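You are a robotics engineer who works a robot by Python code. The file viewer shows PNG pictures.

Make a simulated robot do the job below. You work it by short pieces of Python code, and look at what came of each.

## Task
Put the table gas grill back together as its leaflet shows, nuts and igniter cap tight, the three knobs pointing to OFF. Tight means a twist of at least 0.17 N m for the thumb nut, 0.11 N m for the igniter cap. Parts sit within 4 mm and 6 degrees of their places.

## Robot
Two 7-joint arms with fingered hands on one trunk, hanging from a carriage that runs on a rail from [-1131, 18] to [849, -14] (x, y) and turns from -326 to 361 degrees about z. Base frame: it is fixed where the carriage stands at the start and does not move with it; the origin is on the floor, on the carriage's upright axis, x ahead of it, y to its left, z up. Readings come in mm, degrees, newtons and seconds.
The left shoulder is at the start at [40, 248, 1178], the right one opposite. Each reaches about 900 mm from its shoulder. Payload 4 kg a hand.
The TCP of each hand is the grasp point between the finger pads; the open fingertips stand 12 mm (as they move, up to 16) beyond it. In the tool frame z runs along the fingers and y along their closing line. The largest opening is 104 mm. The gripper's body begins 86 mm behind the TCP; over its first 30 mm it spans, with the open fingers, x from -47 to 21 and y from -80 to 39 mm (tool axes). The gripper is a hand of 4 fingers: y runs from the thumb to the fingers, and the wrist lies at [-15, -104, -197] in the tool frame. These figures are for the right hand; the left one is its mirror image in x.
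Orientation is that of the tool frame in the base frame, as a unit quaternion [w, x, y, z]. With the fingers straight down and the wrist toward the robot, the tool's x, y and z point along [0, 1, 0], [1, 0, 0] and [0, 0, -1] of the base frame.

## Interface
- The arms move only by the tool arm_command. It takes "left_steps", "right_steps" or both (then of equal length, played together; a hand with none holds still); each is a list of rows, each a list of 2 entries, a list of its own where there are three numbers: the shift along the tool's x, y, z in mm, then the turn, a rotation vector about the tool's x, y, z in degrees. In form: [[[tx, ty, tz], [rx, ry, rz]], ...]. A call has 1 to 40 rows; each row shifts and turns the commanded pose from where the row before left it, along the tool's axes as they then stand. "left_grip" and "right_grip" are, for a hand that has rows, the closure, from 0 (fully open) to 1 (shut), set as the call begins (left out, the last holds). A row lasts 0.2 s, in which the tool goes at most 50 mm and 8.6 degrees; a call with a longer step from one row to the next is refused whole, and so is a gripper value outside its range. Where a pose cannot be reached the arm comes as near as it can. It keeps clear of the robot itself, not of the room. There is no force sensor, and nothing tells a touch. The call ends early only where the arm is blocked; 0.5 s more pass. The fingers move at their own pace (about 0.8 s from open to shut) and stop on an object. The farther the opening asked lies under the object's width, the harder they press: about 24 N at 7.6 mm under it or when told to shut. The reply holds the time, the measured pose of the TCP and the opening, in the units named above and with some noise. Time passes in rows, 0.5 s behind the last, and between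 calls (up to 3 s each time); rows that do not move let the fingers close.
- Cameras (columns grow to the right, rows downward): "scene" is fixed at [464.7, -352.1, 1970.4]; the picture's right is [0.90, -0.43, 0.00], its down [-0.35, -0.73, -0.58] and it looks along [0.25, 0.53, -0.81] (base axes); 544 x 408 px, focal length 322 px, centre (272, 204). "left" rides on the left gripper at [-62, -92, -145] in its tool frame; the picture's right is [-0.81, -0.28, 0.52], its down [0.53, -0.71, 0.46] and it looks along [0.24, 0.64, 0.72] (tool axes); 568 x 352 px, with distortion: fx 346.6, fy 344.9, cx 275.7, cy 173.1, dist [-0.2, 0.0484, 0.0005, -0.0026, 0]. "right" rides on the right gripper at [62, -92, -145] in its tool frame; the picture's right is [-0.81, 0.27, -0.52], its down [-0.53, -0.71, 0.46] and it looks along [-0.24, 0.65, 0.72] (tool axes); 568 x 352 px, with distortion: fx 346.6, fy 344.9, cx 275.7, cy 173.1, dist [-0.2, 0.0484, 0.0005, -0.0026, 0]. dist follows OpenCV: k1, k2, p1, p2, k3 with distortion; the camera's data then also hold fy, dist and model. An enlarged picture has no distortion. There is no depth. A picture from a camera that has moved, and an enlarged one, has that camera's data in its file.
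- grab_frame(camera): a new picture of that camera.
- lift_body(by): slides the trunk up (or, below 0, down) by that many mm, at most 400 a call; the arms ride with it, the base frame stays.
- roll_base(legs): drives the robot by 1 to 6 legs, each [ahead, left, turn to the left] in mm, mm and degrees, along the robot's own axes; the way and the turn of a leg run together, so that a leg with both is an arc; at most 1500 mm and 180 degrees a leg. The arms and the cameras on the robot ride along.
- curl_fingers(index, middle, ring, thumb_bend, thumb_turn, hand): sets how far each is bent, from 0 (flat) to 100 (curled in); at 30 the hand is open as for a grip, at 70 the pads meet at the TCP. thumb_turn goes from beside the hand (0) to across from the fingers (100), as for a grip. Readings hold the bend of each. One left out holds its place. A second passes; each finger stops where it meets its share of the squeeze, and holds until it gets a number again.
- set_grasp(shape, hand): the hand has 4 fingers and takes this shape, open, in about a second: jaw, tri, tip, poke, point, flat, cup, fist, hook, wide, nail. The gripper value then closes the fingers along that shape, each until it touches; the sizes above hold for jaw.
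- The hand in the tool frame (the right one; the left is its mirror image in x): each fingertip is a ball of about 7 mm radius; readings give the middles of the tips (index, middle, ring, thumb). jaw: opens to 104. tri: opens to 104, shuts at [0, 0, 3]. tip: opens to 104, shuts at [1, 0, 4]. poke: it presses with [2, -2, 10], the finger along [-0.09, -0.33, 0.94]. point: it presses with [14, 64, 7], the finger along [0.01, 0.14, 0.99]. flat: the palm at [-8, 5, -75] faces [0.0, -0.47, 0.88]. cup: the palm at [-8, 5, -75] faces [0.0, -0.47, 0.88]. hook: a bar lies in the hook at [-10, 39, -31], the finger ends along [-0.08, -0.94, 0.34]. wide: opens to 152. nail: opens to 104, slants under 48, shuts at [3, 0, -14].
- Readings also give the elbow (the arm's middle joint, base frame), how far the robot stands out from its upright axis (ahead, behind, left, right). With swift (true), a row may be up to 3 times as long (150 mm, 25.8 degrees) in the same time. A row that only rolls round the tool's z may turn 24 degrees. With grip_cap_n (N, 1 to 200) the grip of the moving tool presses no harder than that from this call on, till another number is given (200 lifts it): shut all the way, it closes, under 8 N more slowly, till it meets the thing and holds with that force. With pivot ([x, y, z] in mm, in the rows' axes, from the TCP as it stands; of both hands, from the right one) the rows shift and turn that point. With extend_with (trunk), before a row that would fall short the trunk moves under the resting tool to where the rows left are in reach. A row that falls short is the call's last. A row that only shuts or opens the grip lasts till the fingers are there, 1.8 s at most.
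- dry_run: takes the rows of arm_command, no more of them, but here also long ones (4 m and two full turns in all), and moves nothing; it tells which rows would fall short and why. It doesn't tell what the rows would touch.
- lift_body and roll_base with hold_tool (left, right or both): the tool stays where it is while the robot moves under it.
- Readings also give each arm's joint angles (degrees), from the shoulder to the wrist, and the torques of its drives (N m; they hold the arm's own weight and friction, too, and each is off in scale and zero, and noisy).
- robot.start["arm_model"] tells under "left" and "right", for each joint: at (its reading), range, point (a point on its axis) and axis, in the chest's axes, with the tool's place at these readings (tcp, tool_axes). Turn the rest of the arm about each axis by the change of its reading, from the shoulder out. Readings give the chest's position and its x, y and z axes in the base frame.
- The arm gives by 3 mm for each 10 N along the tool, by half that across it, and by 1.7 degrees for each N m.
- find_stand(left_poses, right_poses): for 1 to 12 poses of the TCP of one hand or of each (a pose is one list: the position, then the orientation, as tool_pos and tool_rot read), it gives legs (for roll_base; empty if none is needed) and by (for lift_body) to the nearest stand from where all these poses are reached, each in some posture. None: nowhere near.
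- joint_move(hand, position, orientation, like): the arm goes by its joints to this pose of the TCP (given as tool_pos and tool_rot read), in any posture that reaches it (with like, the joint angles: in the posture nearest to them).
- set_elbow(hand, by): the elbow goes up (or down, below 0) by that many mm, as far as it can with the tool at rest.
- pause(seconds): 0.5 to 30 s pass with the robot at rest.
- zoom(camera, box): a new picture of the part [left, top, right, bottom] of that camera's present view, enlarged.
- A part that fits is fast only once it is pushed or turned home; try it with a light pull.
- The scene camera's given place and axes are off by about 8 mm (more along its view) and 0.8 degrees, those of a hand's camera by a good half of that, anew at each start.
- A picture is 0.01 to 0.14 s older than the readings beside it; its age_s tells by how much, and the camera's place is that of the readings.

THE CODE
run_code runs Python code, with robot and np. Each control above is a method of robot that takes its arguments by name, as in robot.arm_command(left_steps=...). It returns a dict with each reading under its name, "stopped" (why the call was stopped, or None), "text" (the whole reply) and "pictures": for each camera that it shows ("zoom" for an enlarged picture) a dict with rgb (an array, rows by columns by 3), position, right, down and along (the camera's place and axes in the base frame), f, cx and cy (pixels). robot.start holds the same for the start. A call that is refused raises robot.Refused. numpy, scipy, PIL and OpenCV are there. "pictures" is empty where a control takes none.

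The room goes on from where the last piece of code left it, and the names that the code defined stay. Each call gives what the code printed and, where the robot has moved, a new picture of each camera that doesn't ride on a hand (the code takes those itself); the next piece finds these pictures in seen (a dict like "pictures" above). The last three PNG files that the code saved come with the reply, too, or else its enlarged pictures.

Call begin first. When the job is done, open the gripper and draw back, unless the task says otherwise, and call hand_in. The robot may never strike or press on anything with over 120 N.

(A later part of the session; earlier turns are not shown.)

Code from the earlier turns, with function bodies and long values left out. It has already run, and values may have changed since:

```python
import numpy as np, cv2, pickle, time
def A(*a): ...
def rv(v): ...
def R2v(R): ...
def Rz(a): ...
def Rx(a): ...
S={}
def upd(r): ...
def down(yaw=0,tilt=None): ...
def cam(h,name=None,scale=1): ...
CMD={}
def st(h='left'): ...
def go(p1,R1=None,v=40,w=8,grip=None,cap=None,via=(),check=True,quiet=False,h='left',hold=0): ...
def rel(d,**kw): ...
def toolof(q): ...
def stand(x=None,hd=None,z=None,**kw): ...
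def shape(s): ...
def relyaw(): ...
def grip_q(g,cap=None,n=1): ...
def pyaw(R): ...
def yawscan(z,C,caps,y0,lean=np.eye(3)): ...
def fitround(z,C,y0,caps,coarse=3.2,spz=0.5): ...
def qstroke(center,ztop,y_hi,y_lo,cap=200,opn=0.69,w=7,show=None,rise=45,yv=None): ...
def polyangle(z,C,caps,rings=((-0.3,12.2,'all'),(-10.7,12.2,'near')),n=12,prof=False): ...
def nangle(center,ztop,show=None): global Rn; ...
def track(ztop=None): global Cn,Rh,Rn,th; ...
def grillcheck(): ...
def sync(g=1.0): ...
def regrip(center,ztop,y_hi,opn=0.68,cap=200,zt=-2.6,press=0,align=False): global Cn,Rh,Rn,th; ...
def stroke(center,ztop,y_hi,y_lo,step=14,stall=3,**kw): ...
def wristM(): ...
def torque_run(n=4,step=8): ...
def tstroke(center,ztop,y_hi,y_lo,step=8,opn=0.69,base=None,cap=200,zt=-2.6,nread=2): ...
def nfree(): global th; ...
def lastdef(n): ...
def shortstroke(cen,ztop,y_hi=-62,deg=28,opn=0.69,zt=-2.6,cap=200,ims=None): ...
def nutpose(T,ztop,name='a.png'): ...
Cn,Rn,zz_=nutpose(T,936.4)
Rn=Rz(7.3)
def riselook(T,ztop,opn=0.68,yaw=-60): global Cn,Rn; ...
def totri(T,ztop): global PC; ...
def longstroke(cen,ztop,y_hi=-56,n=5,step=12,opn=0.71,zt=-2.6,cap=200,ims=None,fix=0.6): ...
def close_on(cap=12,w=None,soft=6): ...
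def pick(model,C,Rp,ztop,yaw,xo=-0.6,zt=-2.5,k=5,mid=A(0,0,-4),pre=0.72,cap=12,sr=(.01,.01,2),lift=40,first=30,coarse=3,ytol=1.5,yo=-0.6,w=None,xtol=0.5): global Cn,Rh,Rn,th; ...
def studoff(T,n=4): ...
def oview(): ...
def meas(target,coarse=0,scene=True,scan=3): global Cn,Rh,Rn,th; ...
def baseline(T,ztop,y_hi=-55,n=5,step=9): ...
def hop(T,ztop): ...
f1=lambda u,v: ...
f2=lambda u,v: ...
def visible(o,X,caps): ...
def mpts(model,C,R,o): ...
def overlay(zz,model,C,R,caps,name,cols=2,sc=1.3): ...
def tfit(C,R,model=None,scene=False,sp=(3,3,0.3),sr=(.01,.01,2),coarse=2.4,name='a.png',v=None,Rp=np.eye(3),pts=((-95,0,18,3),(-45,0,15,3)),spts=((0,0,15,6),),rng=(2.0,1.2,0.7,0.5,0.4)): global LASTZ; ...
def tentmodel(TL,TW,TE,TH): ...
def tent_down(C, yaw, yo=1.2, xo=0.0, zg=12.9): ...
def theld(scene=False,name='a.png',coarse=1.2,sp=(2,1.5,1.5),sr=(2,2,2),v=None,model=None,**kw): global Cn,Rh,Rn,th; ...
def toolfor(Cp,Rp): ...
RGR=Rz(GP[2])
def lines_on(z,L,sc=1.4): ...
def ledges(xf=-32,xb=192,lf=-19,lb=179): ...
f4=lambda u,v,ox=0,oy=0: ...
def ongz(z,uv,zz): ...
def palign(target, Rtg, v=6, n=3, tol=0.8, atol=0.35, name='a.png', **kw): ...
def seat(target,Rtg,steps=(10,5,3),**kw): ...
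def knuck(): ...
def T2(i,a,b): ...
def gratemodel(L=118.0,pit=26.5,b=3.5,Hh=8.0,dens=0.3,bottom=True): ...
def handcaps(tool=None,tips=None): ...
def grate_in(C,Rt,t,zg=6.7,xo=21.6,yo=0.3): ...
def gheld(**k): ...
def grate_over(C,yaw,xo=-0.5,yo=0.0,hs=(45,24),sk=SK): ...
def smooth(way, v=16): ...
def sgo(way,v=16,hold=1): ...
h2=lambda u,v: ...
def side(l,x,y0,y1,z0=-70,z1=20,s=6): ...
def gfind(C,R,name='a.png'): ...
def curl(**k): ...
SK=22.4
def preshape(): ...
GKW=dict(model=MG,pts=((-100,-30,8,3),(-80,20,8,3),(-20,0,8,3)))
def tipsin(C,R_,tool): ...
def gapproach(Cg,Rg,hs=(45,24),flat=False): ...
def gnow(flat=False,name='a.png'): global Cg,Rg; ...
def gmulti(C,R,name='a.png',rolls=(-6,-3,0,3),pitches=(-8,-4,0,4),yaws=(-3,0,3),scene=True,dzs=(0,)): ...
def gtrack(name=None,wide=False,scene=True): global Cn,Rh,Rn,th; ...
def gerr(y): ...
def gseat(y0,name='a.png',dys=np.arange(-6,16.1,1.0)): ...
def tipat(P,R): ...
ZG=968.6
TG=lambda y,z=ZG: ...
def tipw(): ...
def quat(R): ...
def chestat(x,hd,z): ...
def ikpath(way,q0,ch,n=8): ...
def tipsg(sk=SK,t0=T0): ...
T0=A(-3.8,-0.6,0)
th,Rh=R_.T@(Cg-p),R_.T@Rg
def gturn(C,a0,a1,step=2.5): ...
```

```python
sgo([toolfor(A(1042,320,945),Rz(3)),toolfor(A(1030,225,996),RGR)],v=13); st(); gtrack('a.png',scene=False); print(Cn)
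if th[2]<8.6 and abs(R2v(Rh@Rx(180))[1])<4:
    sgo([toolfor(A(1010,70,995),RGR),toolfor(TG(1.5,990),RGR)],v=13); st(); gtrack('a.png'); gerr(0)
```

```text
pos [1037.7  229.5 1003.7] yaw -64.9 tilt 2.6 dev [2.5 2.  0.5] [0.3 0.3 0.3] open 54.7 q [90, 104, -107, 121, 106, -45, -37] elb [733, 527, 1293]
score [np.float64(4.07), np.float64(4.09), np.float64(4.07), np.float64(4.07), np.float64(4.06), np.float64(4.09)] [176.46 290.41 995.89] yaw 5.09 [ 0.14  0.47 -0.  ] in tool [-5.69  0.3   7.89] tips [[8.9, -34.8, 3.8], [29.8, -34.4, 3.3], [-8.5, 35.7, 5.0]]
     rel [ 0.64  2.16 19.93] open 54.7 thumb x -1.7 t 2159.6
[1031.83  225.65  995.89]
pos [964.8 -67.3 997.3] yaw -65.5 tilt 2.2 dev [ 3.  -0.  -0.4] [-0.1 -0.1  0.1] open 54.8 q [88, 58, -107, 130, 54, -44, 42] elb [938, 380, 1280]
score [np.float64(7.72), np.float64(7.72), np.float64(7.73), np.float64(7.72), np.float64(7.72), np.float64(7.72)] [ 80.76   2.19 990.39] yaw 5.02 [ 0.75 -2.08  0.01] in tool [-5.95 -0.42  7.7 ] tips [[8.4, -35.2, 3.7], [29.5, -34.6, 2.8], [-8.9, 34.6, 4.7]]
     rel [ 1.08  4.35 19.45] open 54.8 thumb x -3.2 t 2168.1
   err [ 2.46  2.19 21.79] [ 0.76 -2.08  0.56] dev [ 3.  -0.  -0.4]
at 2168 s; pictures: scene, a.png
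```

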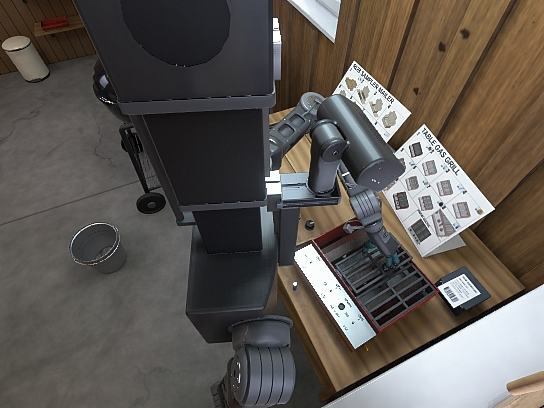

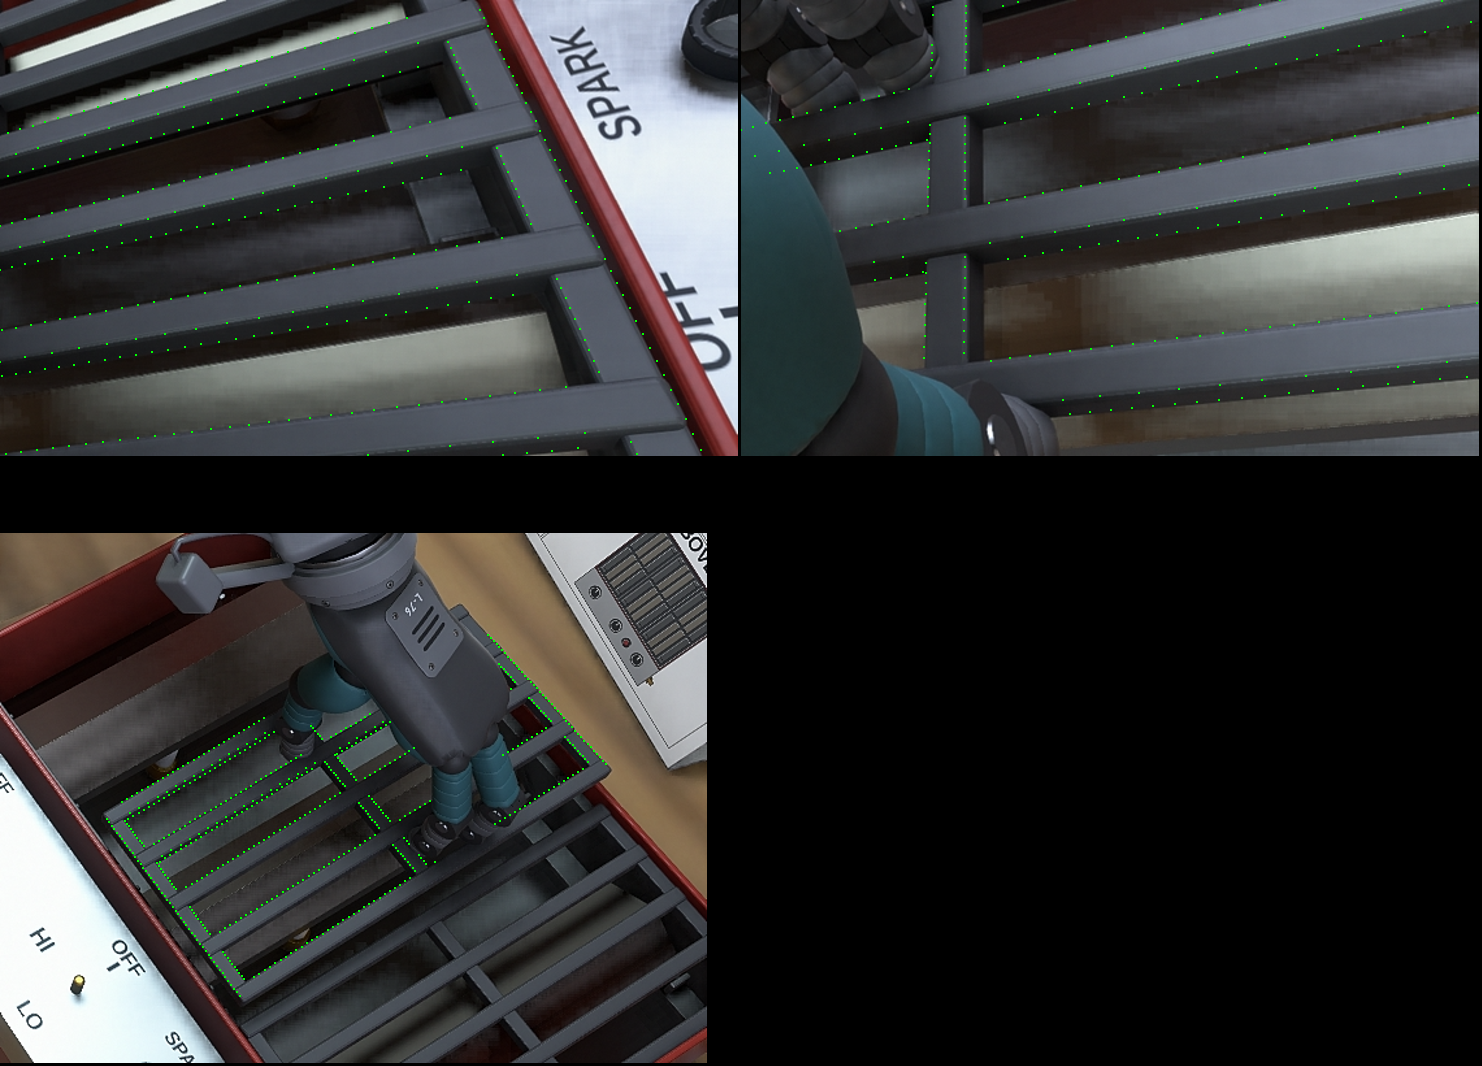

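```python
def gcorr(target,k=1.0,v=4):
    p,R_=CMD['left']; dR=rv(k*R2v(RGR@Rn.T)); piv=p+R_@th
    go(piv+dR@(p-piv)+(target-Cn),dR@R_,v=v,check=False,quiet=True,hold=1)
gcorr(TG(1.2,986),0.9); gtrack('a.png'); e,w=gerr(0)
if abs(e[0])<1.0 and abs(w[2])<0.45 and e[1]>-0.8:
    gcorr(TG(0.8,975),0.7); gtrack('a.png'); e,w=gerr(0)
```

```text
score [np.float64(7.65), np.float64(7.65), np.float64(7.43), np.float64(7.65), np.float64(7.65), np.float64(7.65)] [ 77.96   1.55 986.58] yaw 4.5 [ 0.07 -0.2   0.  ] in tool [-5.95 -0.33  7.91] tips [[8.4, -35.1, 3.9], [29.5, -34.5, 3.0], [-8.9, 34.7, 4.9]]
     rel [ 1.1   4.43 19.46] open 54.8 thumb x -3.2 t 2168.7
   err [-0.34  1.55 17.98] [ 0.07 -0.2   0.03] dev [2.3 1.  1.6]
score [np.float64(7.63), np.float64(7.63), np.float64(7.63), np.float64(7.63), np.float64(7.63), np.float64(7.63)] [ 78.3    0.08 974.31] yaw 4.5 [ 0.46 -0.17  0.  ] in tool [-5.76 -0.54  7.39] tips [[8.3, -35.3, 3.7], [29.4, -34.8, 2.7], [-9.1, 34.5, 4.1]]
     rel [ 1.51  4.45 19.51] open 54.8 thumb x -3.2 t 2169.7
   err [-0.    0.08  5.71] [ 0.46 -0.17  0.03] dev [ 2.6 -0.3 -0.6]
at 2170 s; pictures: scene, a.png
```

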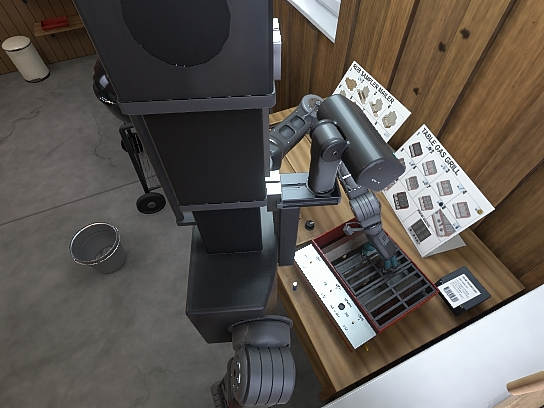

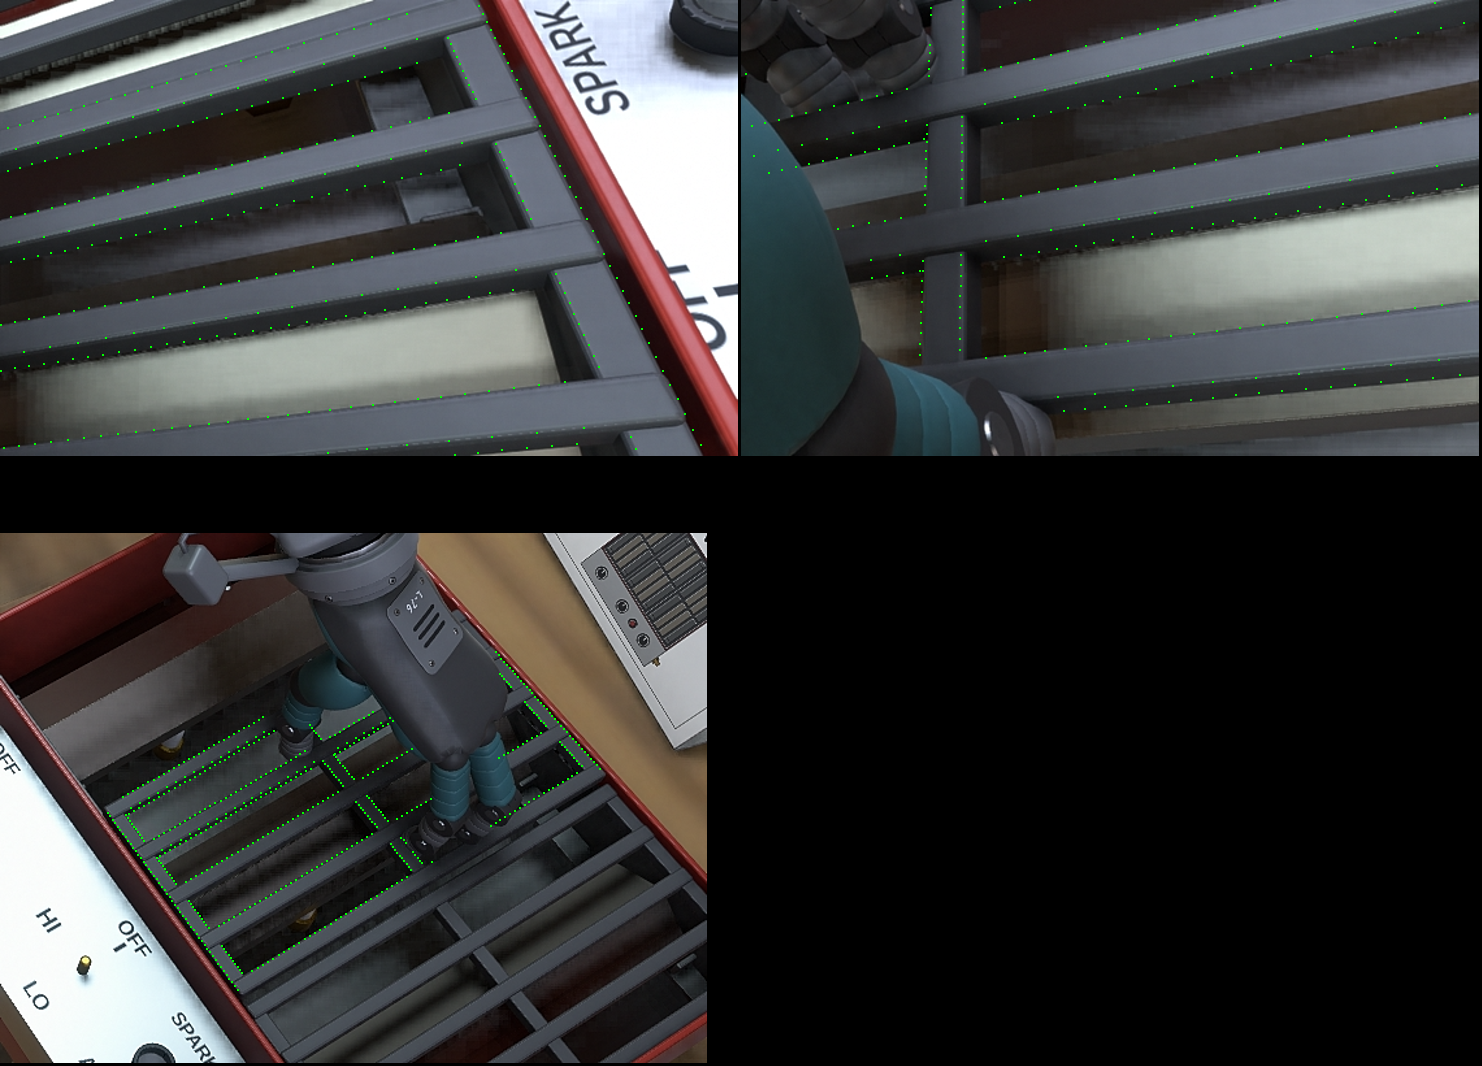

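```python
gcorr(TG(-1.0,ZG-1.2),0.5,v=2.5); gtrack('a.png'); e,w=gerr(0)
if abs(e[2])<1.0:
    grip_q(0.40,cap=2); upd(robot.pause(seconds=1)); print(S['left_fingertips'],S['left_opening'])
    gtrack('a.png'); e,w=gerr(0)
```

```text
score [np.float64(7.72), np.float64(7.73), np.float64(7.72), np.float64(7.72), np.float64(7.72), np.float64(7.72)] [ 77.82  -0.32 968.6 ] yaw 4.39 [ 0.06 -0.28  0.  ] in tool [-5.76 -0.38  7.47] tips [[8.3, -35.2, 3.7], [29.0, -35.7, 3.0], [-9.1, 34.6, 4.2]]
     rel [ 1.5   4.87 19.46] open 54.8 thumb x -3.2 t 2170.5
   err [-0.48 -0.32 -0.  ] [ 0.06 -0.28 -0.08] dev [1.1 1.4 0.7]
[[-7.5, 38.7, 4.3], [8.6, 44.3, 4.3], [25.2, -6.8, -59.4], [-2.8, -38.5, 2.8]] 66.1
score [np.float64(7.68), np.float64(7.68), np.float64(7.68), np.float64(7.68), np.float64(7.68), np.float64(7.68)] [ 77.66  -0.5  968.88] yaw 4.37 [ 0.18 -0.41  0.  ] in tool [-5.6  -0.39  6.68] tips [[11.6, -37.3, 3.2], [28.6, -37.2, 1.8], [-9.9, 37.0, 3.0]]
     rel [ 1.81  4.88 19.61] open 66.1 thumb x -2.8 t 2172.5
   err [-0.64 -0.5   0.28] [ 0.18 -0.41 -0.1 ] dev [0.8 1.4 0.2]
at 2173 s; pictures: scene, a.png
```

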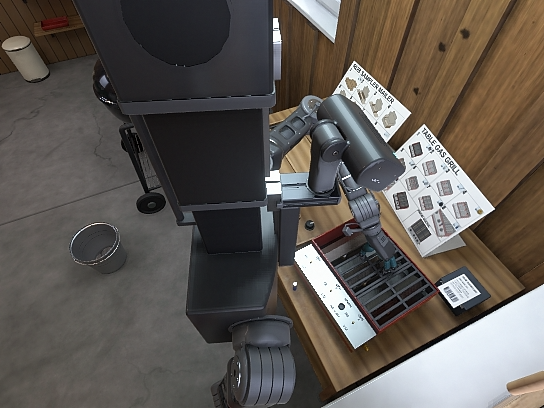

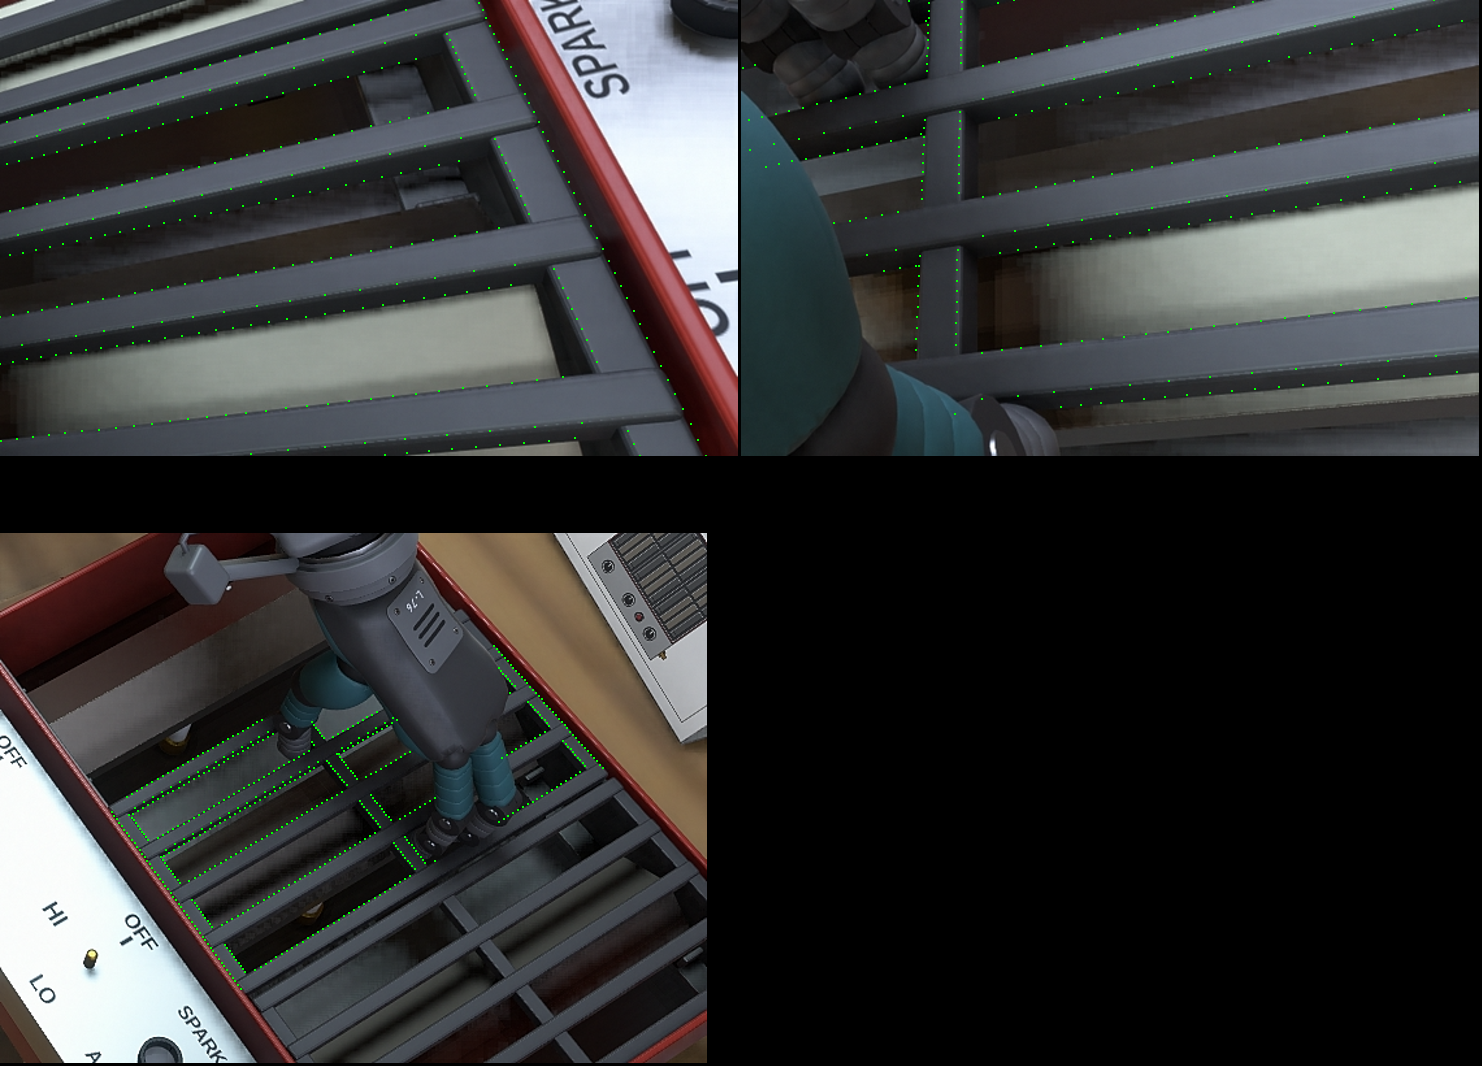

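```python
rel((0,0,7),v=2.5,check=False,quiet=True,hold=1); print(S['left_fingertips']); Cg,Rg=gseat(0,dys=np.arange(-4,4.1,1))
rel((0,0,30),v=6,check=False,quiet=True,hold=1); Cg,Rg=gseat(0,dys=np.arange(-4,4.1,1)); gseat(-116,name='b.png',dys=np.arange(-4,4.1,1)); st()
```

```text
[[-7.5, 38.7, 4.3], [8.6, 44.3, 4.3], [25.2, -6.8, -59.4], [-2.0, -37.6, 3.6]]
score [7.09, 7.08, 7.09, 7.08] [ 77.96  -0.48 968.87] [ 0.31 -0.19 -0.12]
score [7.52, 7.52, 7.49, 7.51] [ 77.23  -0.56 969.65] [ 0.75 -0.37 -0.12]
score [10.17, 10.17, 10.27, 10.18] [  78.47 -116.66  968.84] [ 0.18 -0.15  0.26]
pos [ 962.3  -69.9 1010.1] yaw -66.1 tilt 4.7 dev [ 2.1  0.3 -1.4] [-0.2  0.1  0. ] open 63.3 q [89, 59, -107, 130, 59, -42, 39] elb [940, 382, 1292]
at 2175 s; pictures: scene, a.png, b.png
```

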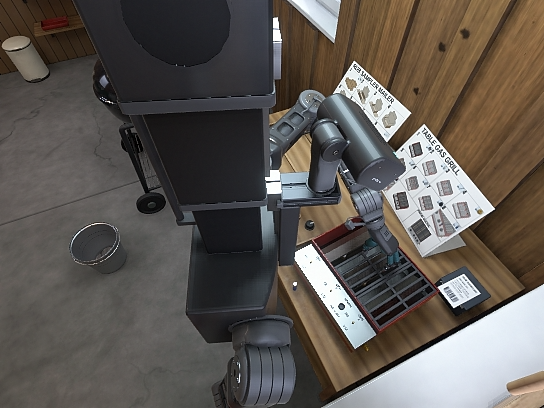

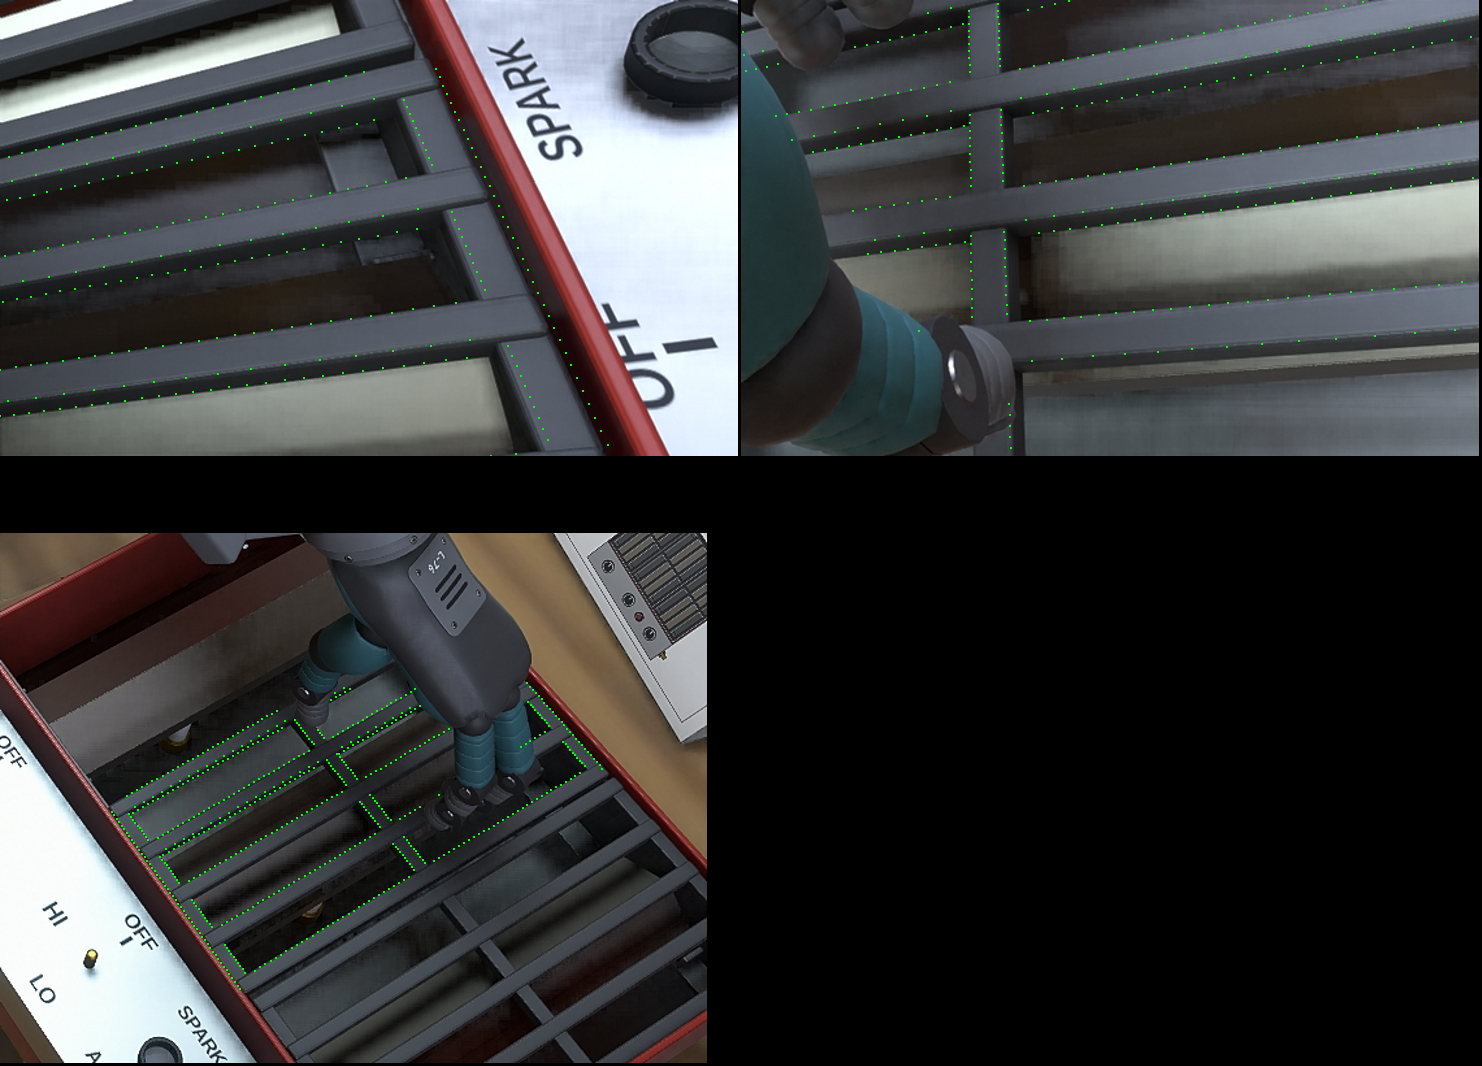

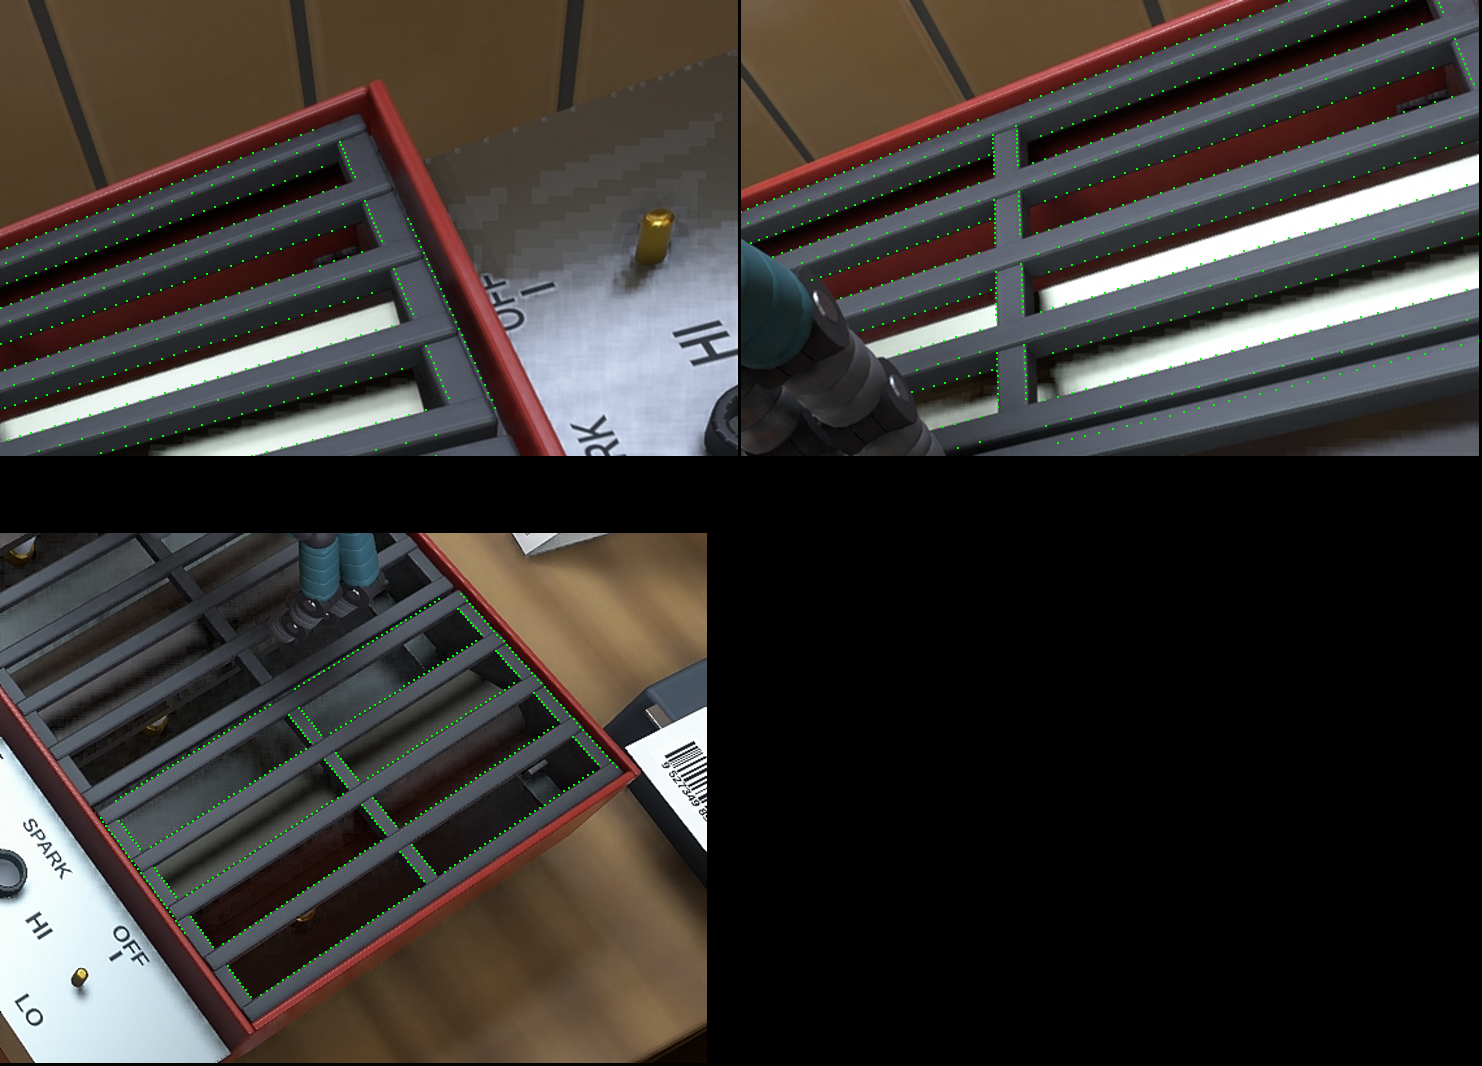

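```python
sync(); rel((0,0,25),v=20,quiet=True,check=False); grip_q(0.0,cap=200)
stand(x=503); sync()
go((955,48,1020),down(-66),v=35,quiet=True); st()
go((1030,230,1020),down(-66),v=35,quiet=True); go((1040,410,970),down(-66),v=35,quiet=True); st()
upd(robot.set_elbow(hand='left',by=-50)); sync()
go((1040,410,970),down(20),w=6,quiet=True); go((1040,410,970),down(110),w=6,quiet=True); st()
Cg=A(1047.5,730,878); Rg=Rz(178.1); R=Rg@down(-90+SK)
go(Cg-R@(T0+A(0,0,70)),R,v=30,hold=1,quiet=True); st()
shape('tri'); curl(index=45.5,middle=40.3,thumb_bend=45.3); upd(robot.pause(seconds=1.5)); print(S['left_fingertips'],tipsg(t0=T0))
Cg,Rg,tool=tfit(Cg,Rg,coarse=6,**GKW); print(Cg,pyaw(Rg))
```

```text
base [502.2, -6.8, -21.2] [503.2, -7.9, 1302.2]
pos [ 930.3  -68.9 1037.2] yaw -65.9 tilt 4.8 dev [0.2 0.6 0.3] [ 0.  -0.   0.1] open 94.7 q [92, 60, -105, 131, 64, -45, 38] elb [904, 385, 1301]
pos [ 954.6   48.8 1019.8] yaw -66.0 tilt 0.3 dev [-0.4  0.8 -0.2] [-0.3 -0.1  0. ] open 94.7 q [90, 82, -107, 136, 68, -42, 15] elb [813, 478, 1292]
pos [1041.9  410.3  968.4] yaw -66.0 tilt 0.3 dev [ 1.9  0.3 -1.6] [-0.3 -0.1  0. ] open 94.7 q [98, 108, -116, 94, 124, -56, -76] elb [678, 529, 1281]
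pos [1039.3  410.   971.5] yaw 110.1 tilt 0.1 dev [-0.7 -0.   1.5] [0.1 0.  0.1] open 94.7 q [101, 87, -122, 105, 67, -102, 151] elb [790, 493, 1294]
pos [1043.5  728.3  951.2] yaw 110.4 tilt 0.5 dev [-0.2 -0.9  3.2] [ 0.4  0.2 -0.1] open 94.7 q [92, 92, -122, 58, 67, -73, 109] elb [764, 507, 1289]
tips [[-6.0, 41.1, 5.2], [10.6, 45.9, 3.7], [-2.2, -41.6, 3.3]] bend [43.0, 40.0, 95.0, 44.0, 97.0] open 67.4
[[-5.9, 39.1, 3.8], [10.6, 45.9, 3.7], [25.6, -6.7, -54.9], [-2.2, -41.6, 3.3]] [[ 13.2 -37.5]
 [ 31.  -37.5]
 [-14.1  38.5]]
[1048.59  732.41  877.51] 178.28967525338027
at 2204 s; pictures: scene, a.png
```

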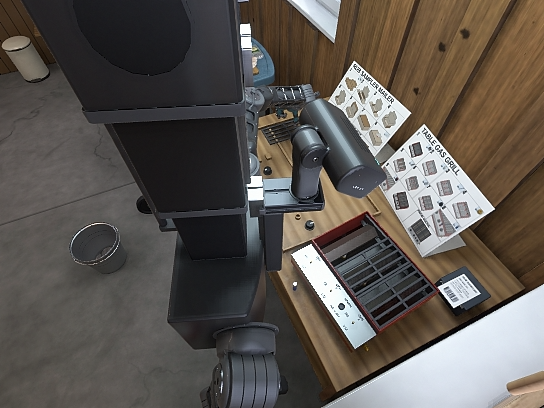

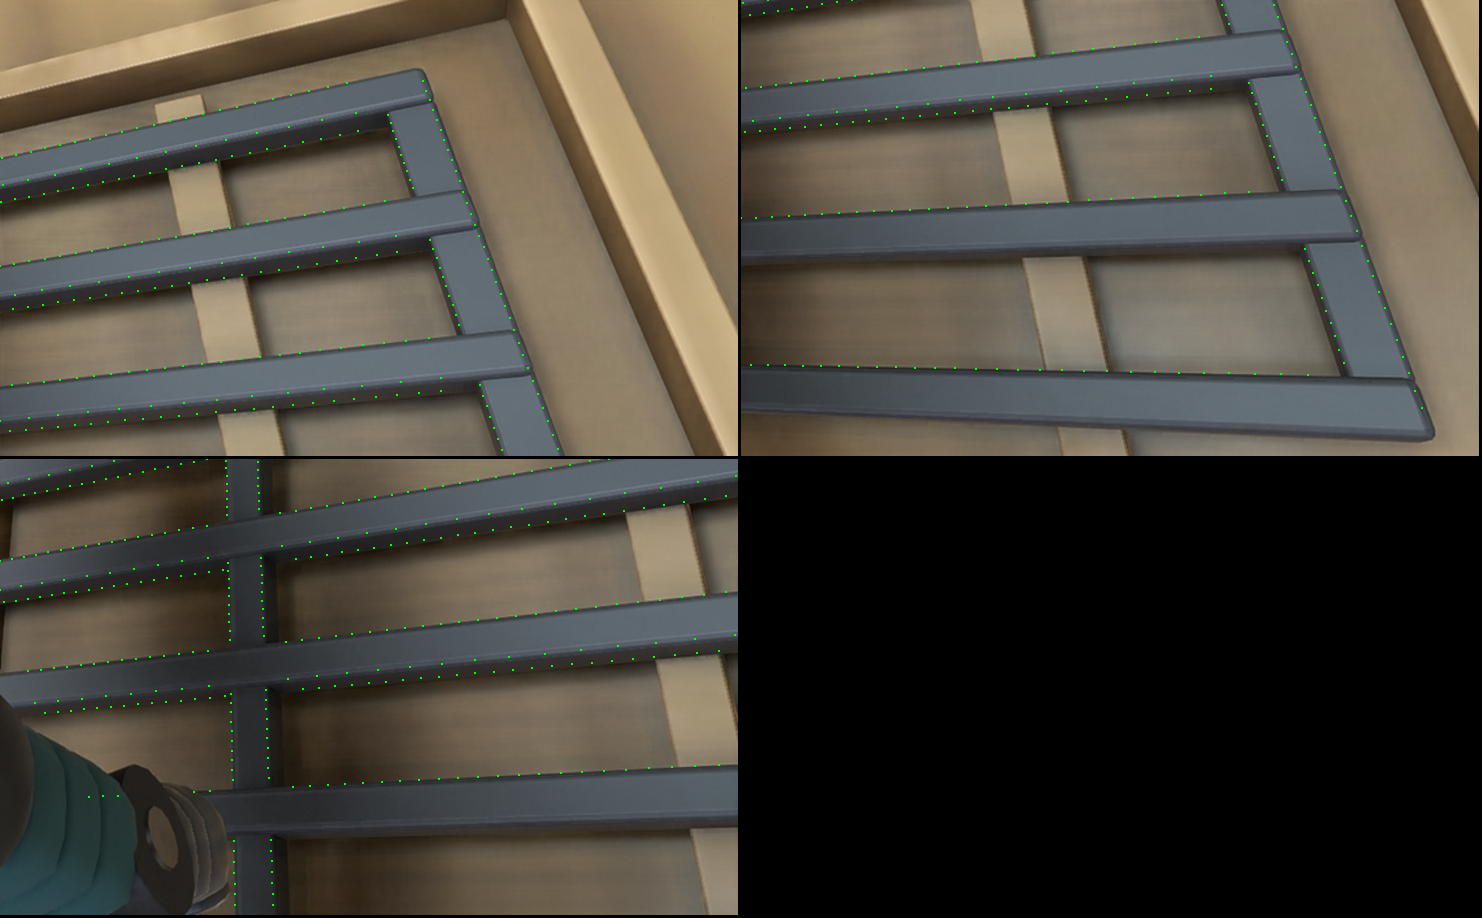

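```python
Cg[2]=878; T0=A(-3.6,-0.8,0)
Cg,Rg,t=gapproach(Cg,Rg,flat=True)
if np.abs((t-T0)[:2]).max()<1.1:
    rel((0,0,-9),v=4,check=False,quiet=True,hold=1); tool,t=gnow(True)
    rel((0,0,-(t[2]-6.0)),v=3,check=False,quiet=True,hold=1); tool,t=gnow(True)
st()
```

```text
45 [1048.43  731.96  878.  ] in tool [-3.22 -3.2  44.45] tips [[13.6, -40.2, 40.6], [31.5, -40.2, 40.7], [-13.5, 35.9, 41.2]]
24 [1049.22  731.31  878.  ] in tool [-4.41 -0.08 23.65] tips [[13.5, -36.8, 19.8], [31.4, -36.8, 19.9], [-13.7, 39.3, 20.4]]
  in tool [-3.64 -0.77 24.02] tips [[13.0, -37.8, 20.2], [30.9, -37.8, 20.3], [-14.1, 38.3, 20.8]]
grate [1049.4  731.5  878. ] in tool [-3.67 -0.71 14.17] tips [[13.0, -37.7, 10.3], [30.9, -37.8, 10.4], [-14.1, 38.4, 11.0]] dev [-0.2 -2.2 -1.3] [-0.1 -0.1 -0.1]
grate [1048.79  732.26  878.  ] in tool [-3.3  -0.17  7.64] tips [[12.5, -37.3, 4.0], [30.4, -37.3, 4.2], [-11.0, 37.6, 4.2]] dev [ 0.6 -0.6  1.2] [ 0.3  0.2 -0. ]
pos [1045.7  731.5  886. ] yaw 110.6 tilt 0.4 dev [ 0.6 -0.6  1.2] [ 0.3  0.2 -0. ] open 64.3 q [78, 81, -128, 47, 84, -60, 110] elb [807, 482, 1269]
at 2209 s; pictures: scene, a.png
```

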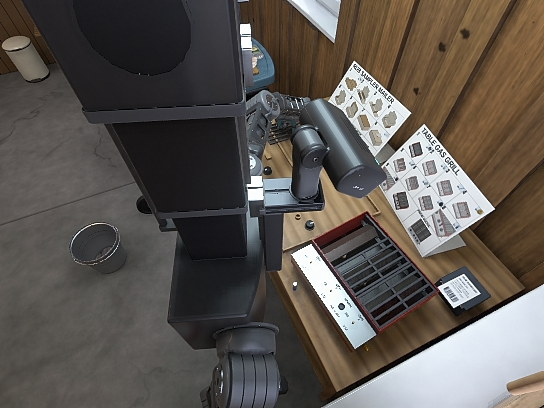

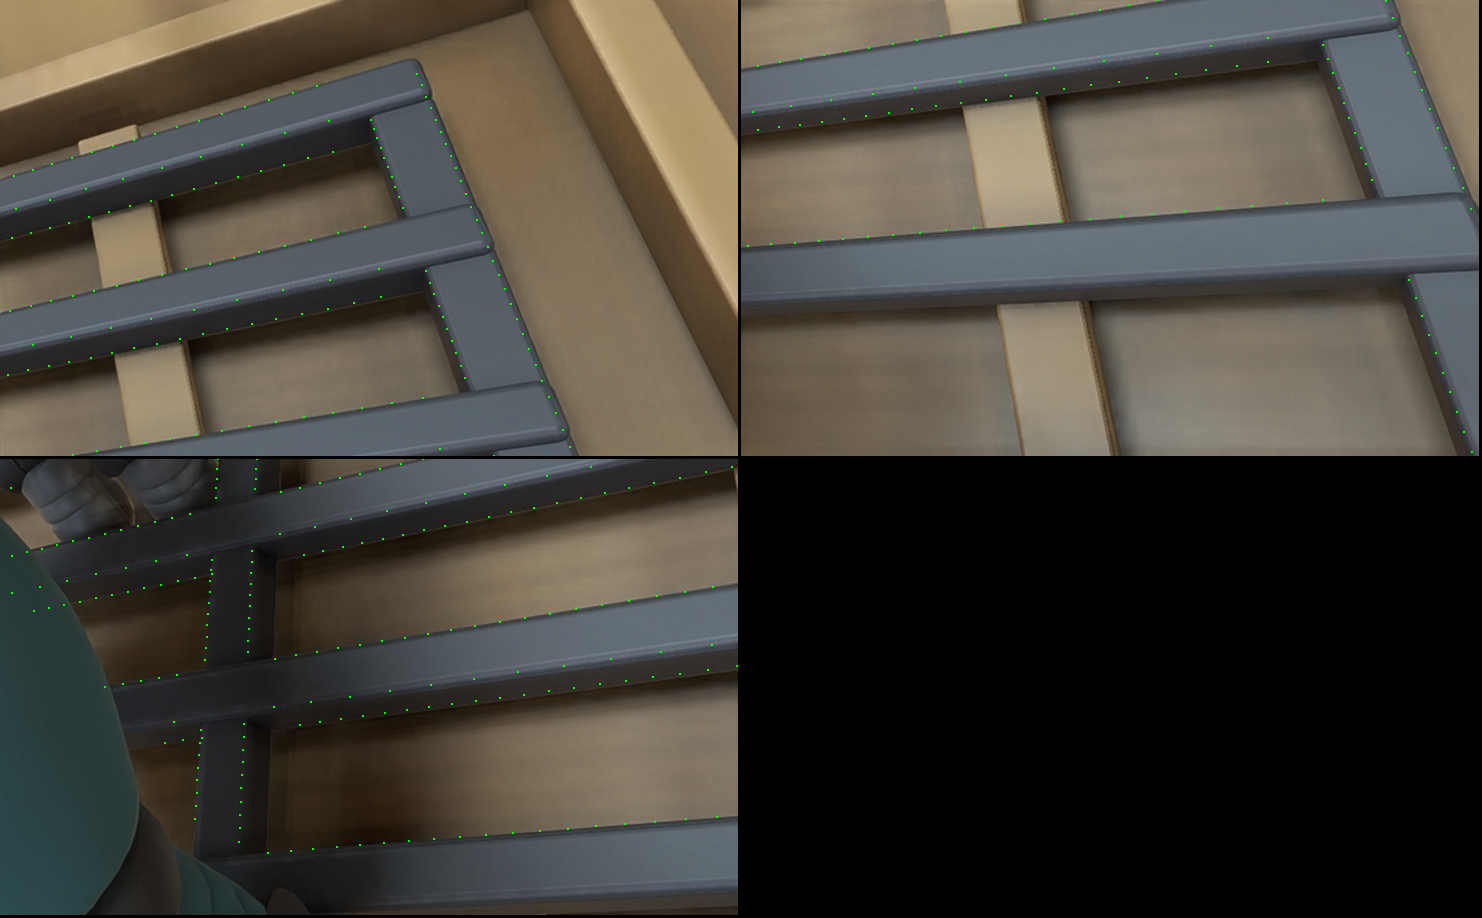

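```python
rel((0,0,-1.5),v=3,check=False,quiet=True)
grip_q(1.0,cap=200); upd(robot.pause(seconds=1.5)); print(S['left_fingertips'],S['left_bend'],S['left_opening'])
p,R_=toolof(cam('left')); th,Rh=R_.T@(Cg-p),R_.T@Rg
gtrack('a.png',wide=True,scene=False)
rel((0,0,15),v=4,check=False,quiet=True,hold=2)
gtrack('a.png',wide=True,scene=False); print(Cn); st()
```

```text
[[-7.8, 36.1, 4.5], [8.9, 42.8, 4.8], [24.6, -5.0, -65.0], [-2.4, -36.8, 2.5]] [47.0, 42.0, 100.0, 55.0, 98.0] 56.5
score [np.float64(3.12), np.float64(3.12), np.float64(3.12), np.float64(3.12), np.float64(3.12), np.float64(3.12)] [234.47 796.14 878.3 ] yaw 179.17 [ 0.66  0.81 -0.  ] in tool [-5.05  0.41  6.07] tips [[10.2, -34.3, 2.4], [28.2, -34.6, 2.4], [-10.9, 35.8, 2.7]]
     rel [ 1.24 -0.71 20.96] open 56.5 thumb x -2.4 t 2211.7
score [np.float64(3.44), np.float64(3.44), np.float64(3.44), np.float64(3.46), np.float64(3.44), np.float64(3.46)] [233.91 795.41 891.7 ] yaw -176.99 [ 0.86  0.21 -0.  ] in tool [-6.19  0.48  6.78] tips [[9.2, -34.4, 2.8], [28.2, -34.4, 3.4], [-9.9, 35.1, 2.7]]
     rel [ 0.81 -0.14 17.5 ] open 55.3 thumb x -5.1 t 2213.9
[1049.74  733.6   891.7 ]
pos [1044.1  731.   898.2] yaw 110.5 tilt 0.1 dev [-1.  -1.1 -0.1] [-0.   0.1 -0.1] open 55.3 q [81, 84, -126, 49, 80, -63, 110] elb [798, 489, 1274]
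at 2214 s; pictures: scene, a.png
```

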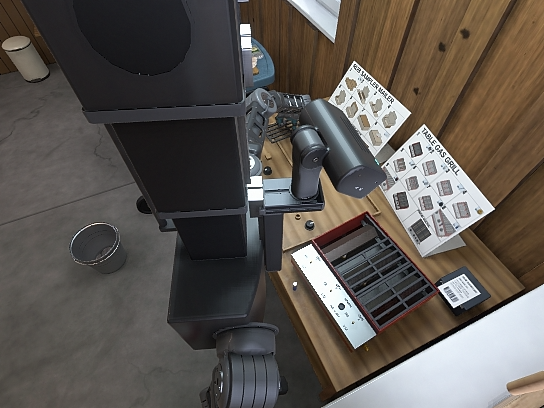

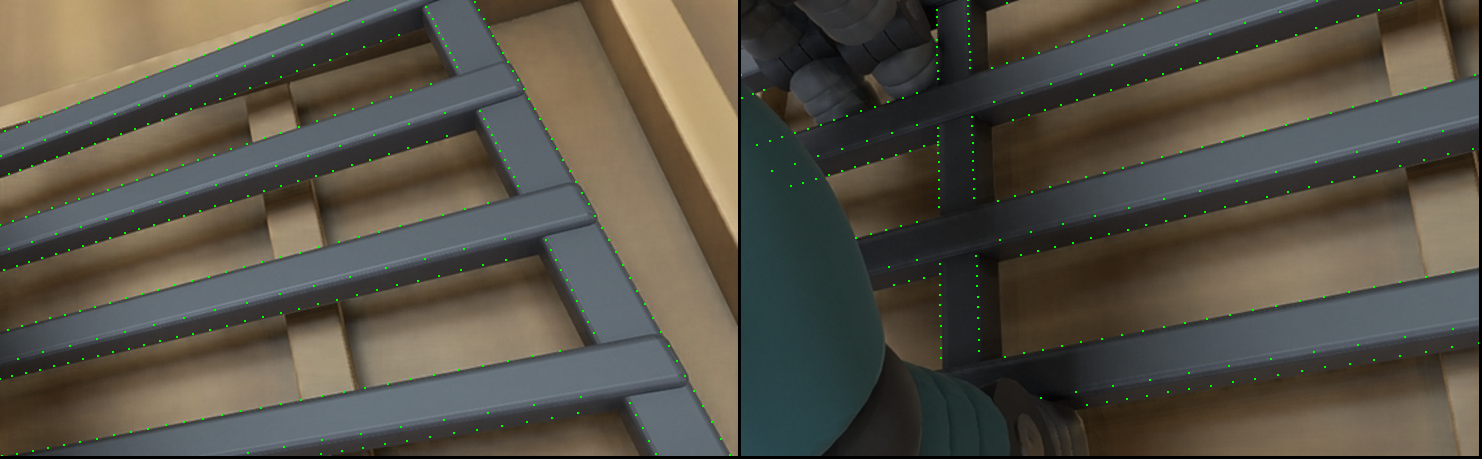

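```python
def gok(): return th[2]<8.6 and np.abs(R2v(Rh@Rx(180))[:2]).max()<5 and S['left_opening']>52
sgo([toolfor(A(1047,690,902),Rz(182)),toolfor(A(1040,430,904),Rz(180))],v=13); st(); gtrack('a.png',scene=False); print(Cn)
if gok():
    gturn(A(1040,425,910),180,90,step=3.1); st(); gtrack('a.png',scene=False); print(Cn)
```

```text
pos [1035.8  428.1  909.3] yaw 107.6 tilt 0.7 dev [ 1.5  0.5 -1.5] [-0.1 -0.   0.1] open 55.3 q [82, 85, -113, 101, 63, -93, 151] elb [795, 489, 1285]
score [np.float64(3.81), np.float64(3.82), np.float64(3.81), np.float64(3.82), np.float64(3.81), np.float64(3.82)] [201.19 494.37 902.91] yaw 179.51 [ 0.   -0.51  0.  ] in tool [-5.8   0.36  7.03] tips [[9.2, -34.6, 2.9], [28.3, -34.3, 3.3], [-9.3, 34.9, 3.0]]
     rel [ 0.6   0.43 18.06] open 55.3 thumb x -3.8 t 2221.4
[1040.59  430.92  902.91]
pos [1038.7  430.8  916.6] yaw 18.0 tilt 0.5 dev [ 0.9  0.4 -0.4] [0.  0.4 0.5] open 55.2 q [79, 110, -114, 116, 32, -40, 78] elb [663, 532, 1303]
score [np.float64(4.01), np.float64(4.01), np.float64(4.01), np.float64(4.01), np.float64(4.01), np.float64(4.01)] [200.88 490.26 909.03] yaw 89.96 [ 0.88 -0.99  0.01] in tool [-5.6   0.39  7.13] tips [[9.0, -34.6, 3.3], [28.1, -34.4, 3.5], [-9.4, 34.9, 2.8]]
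     rel [ 1.13  0.93 18.03] open 55.2 thumb x -3.8 t 2229.5
[1040.6   426.8   909.03]
at 2229 s; pictures: scene, a.png
```

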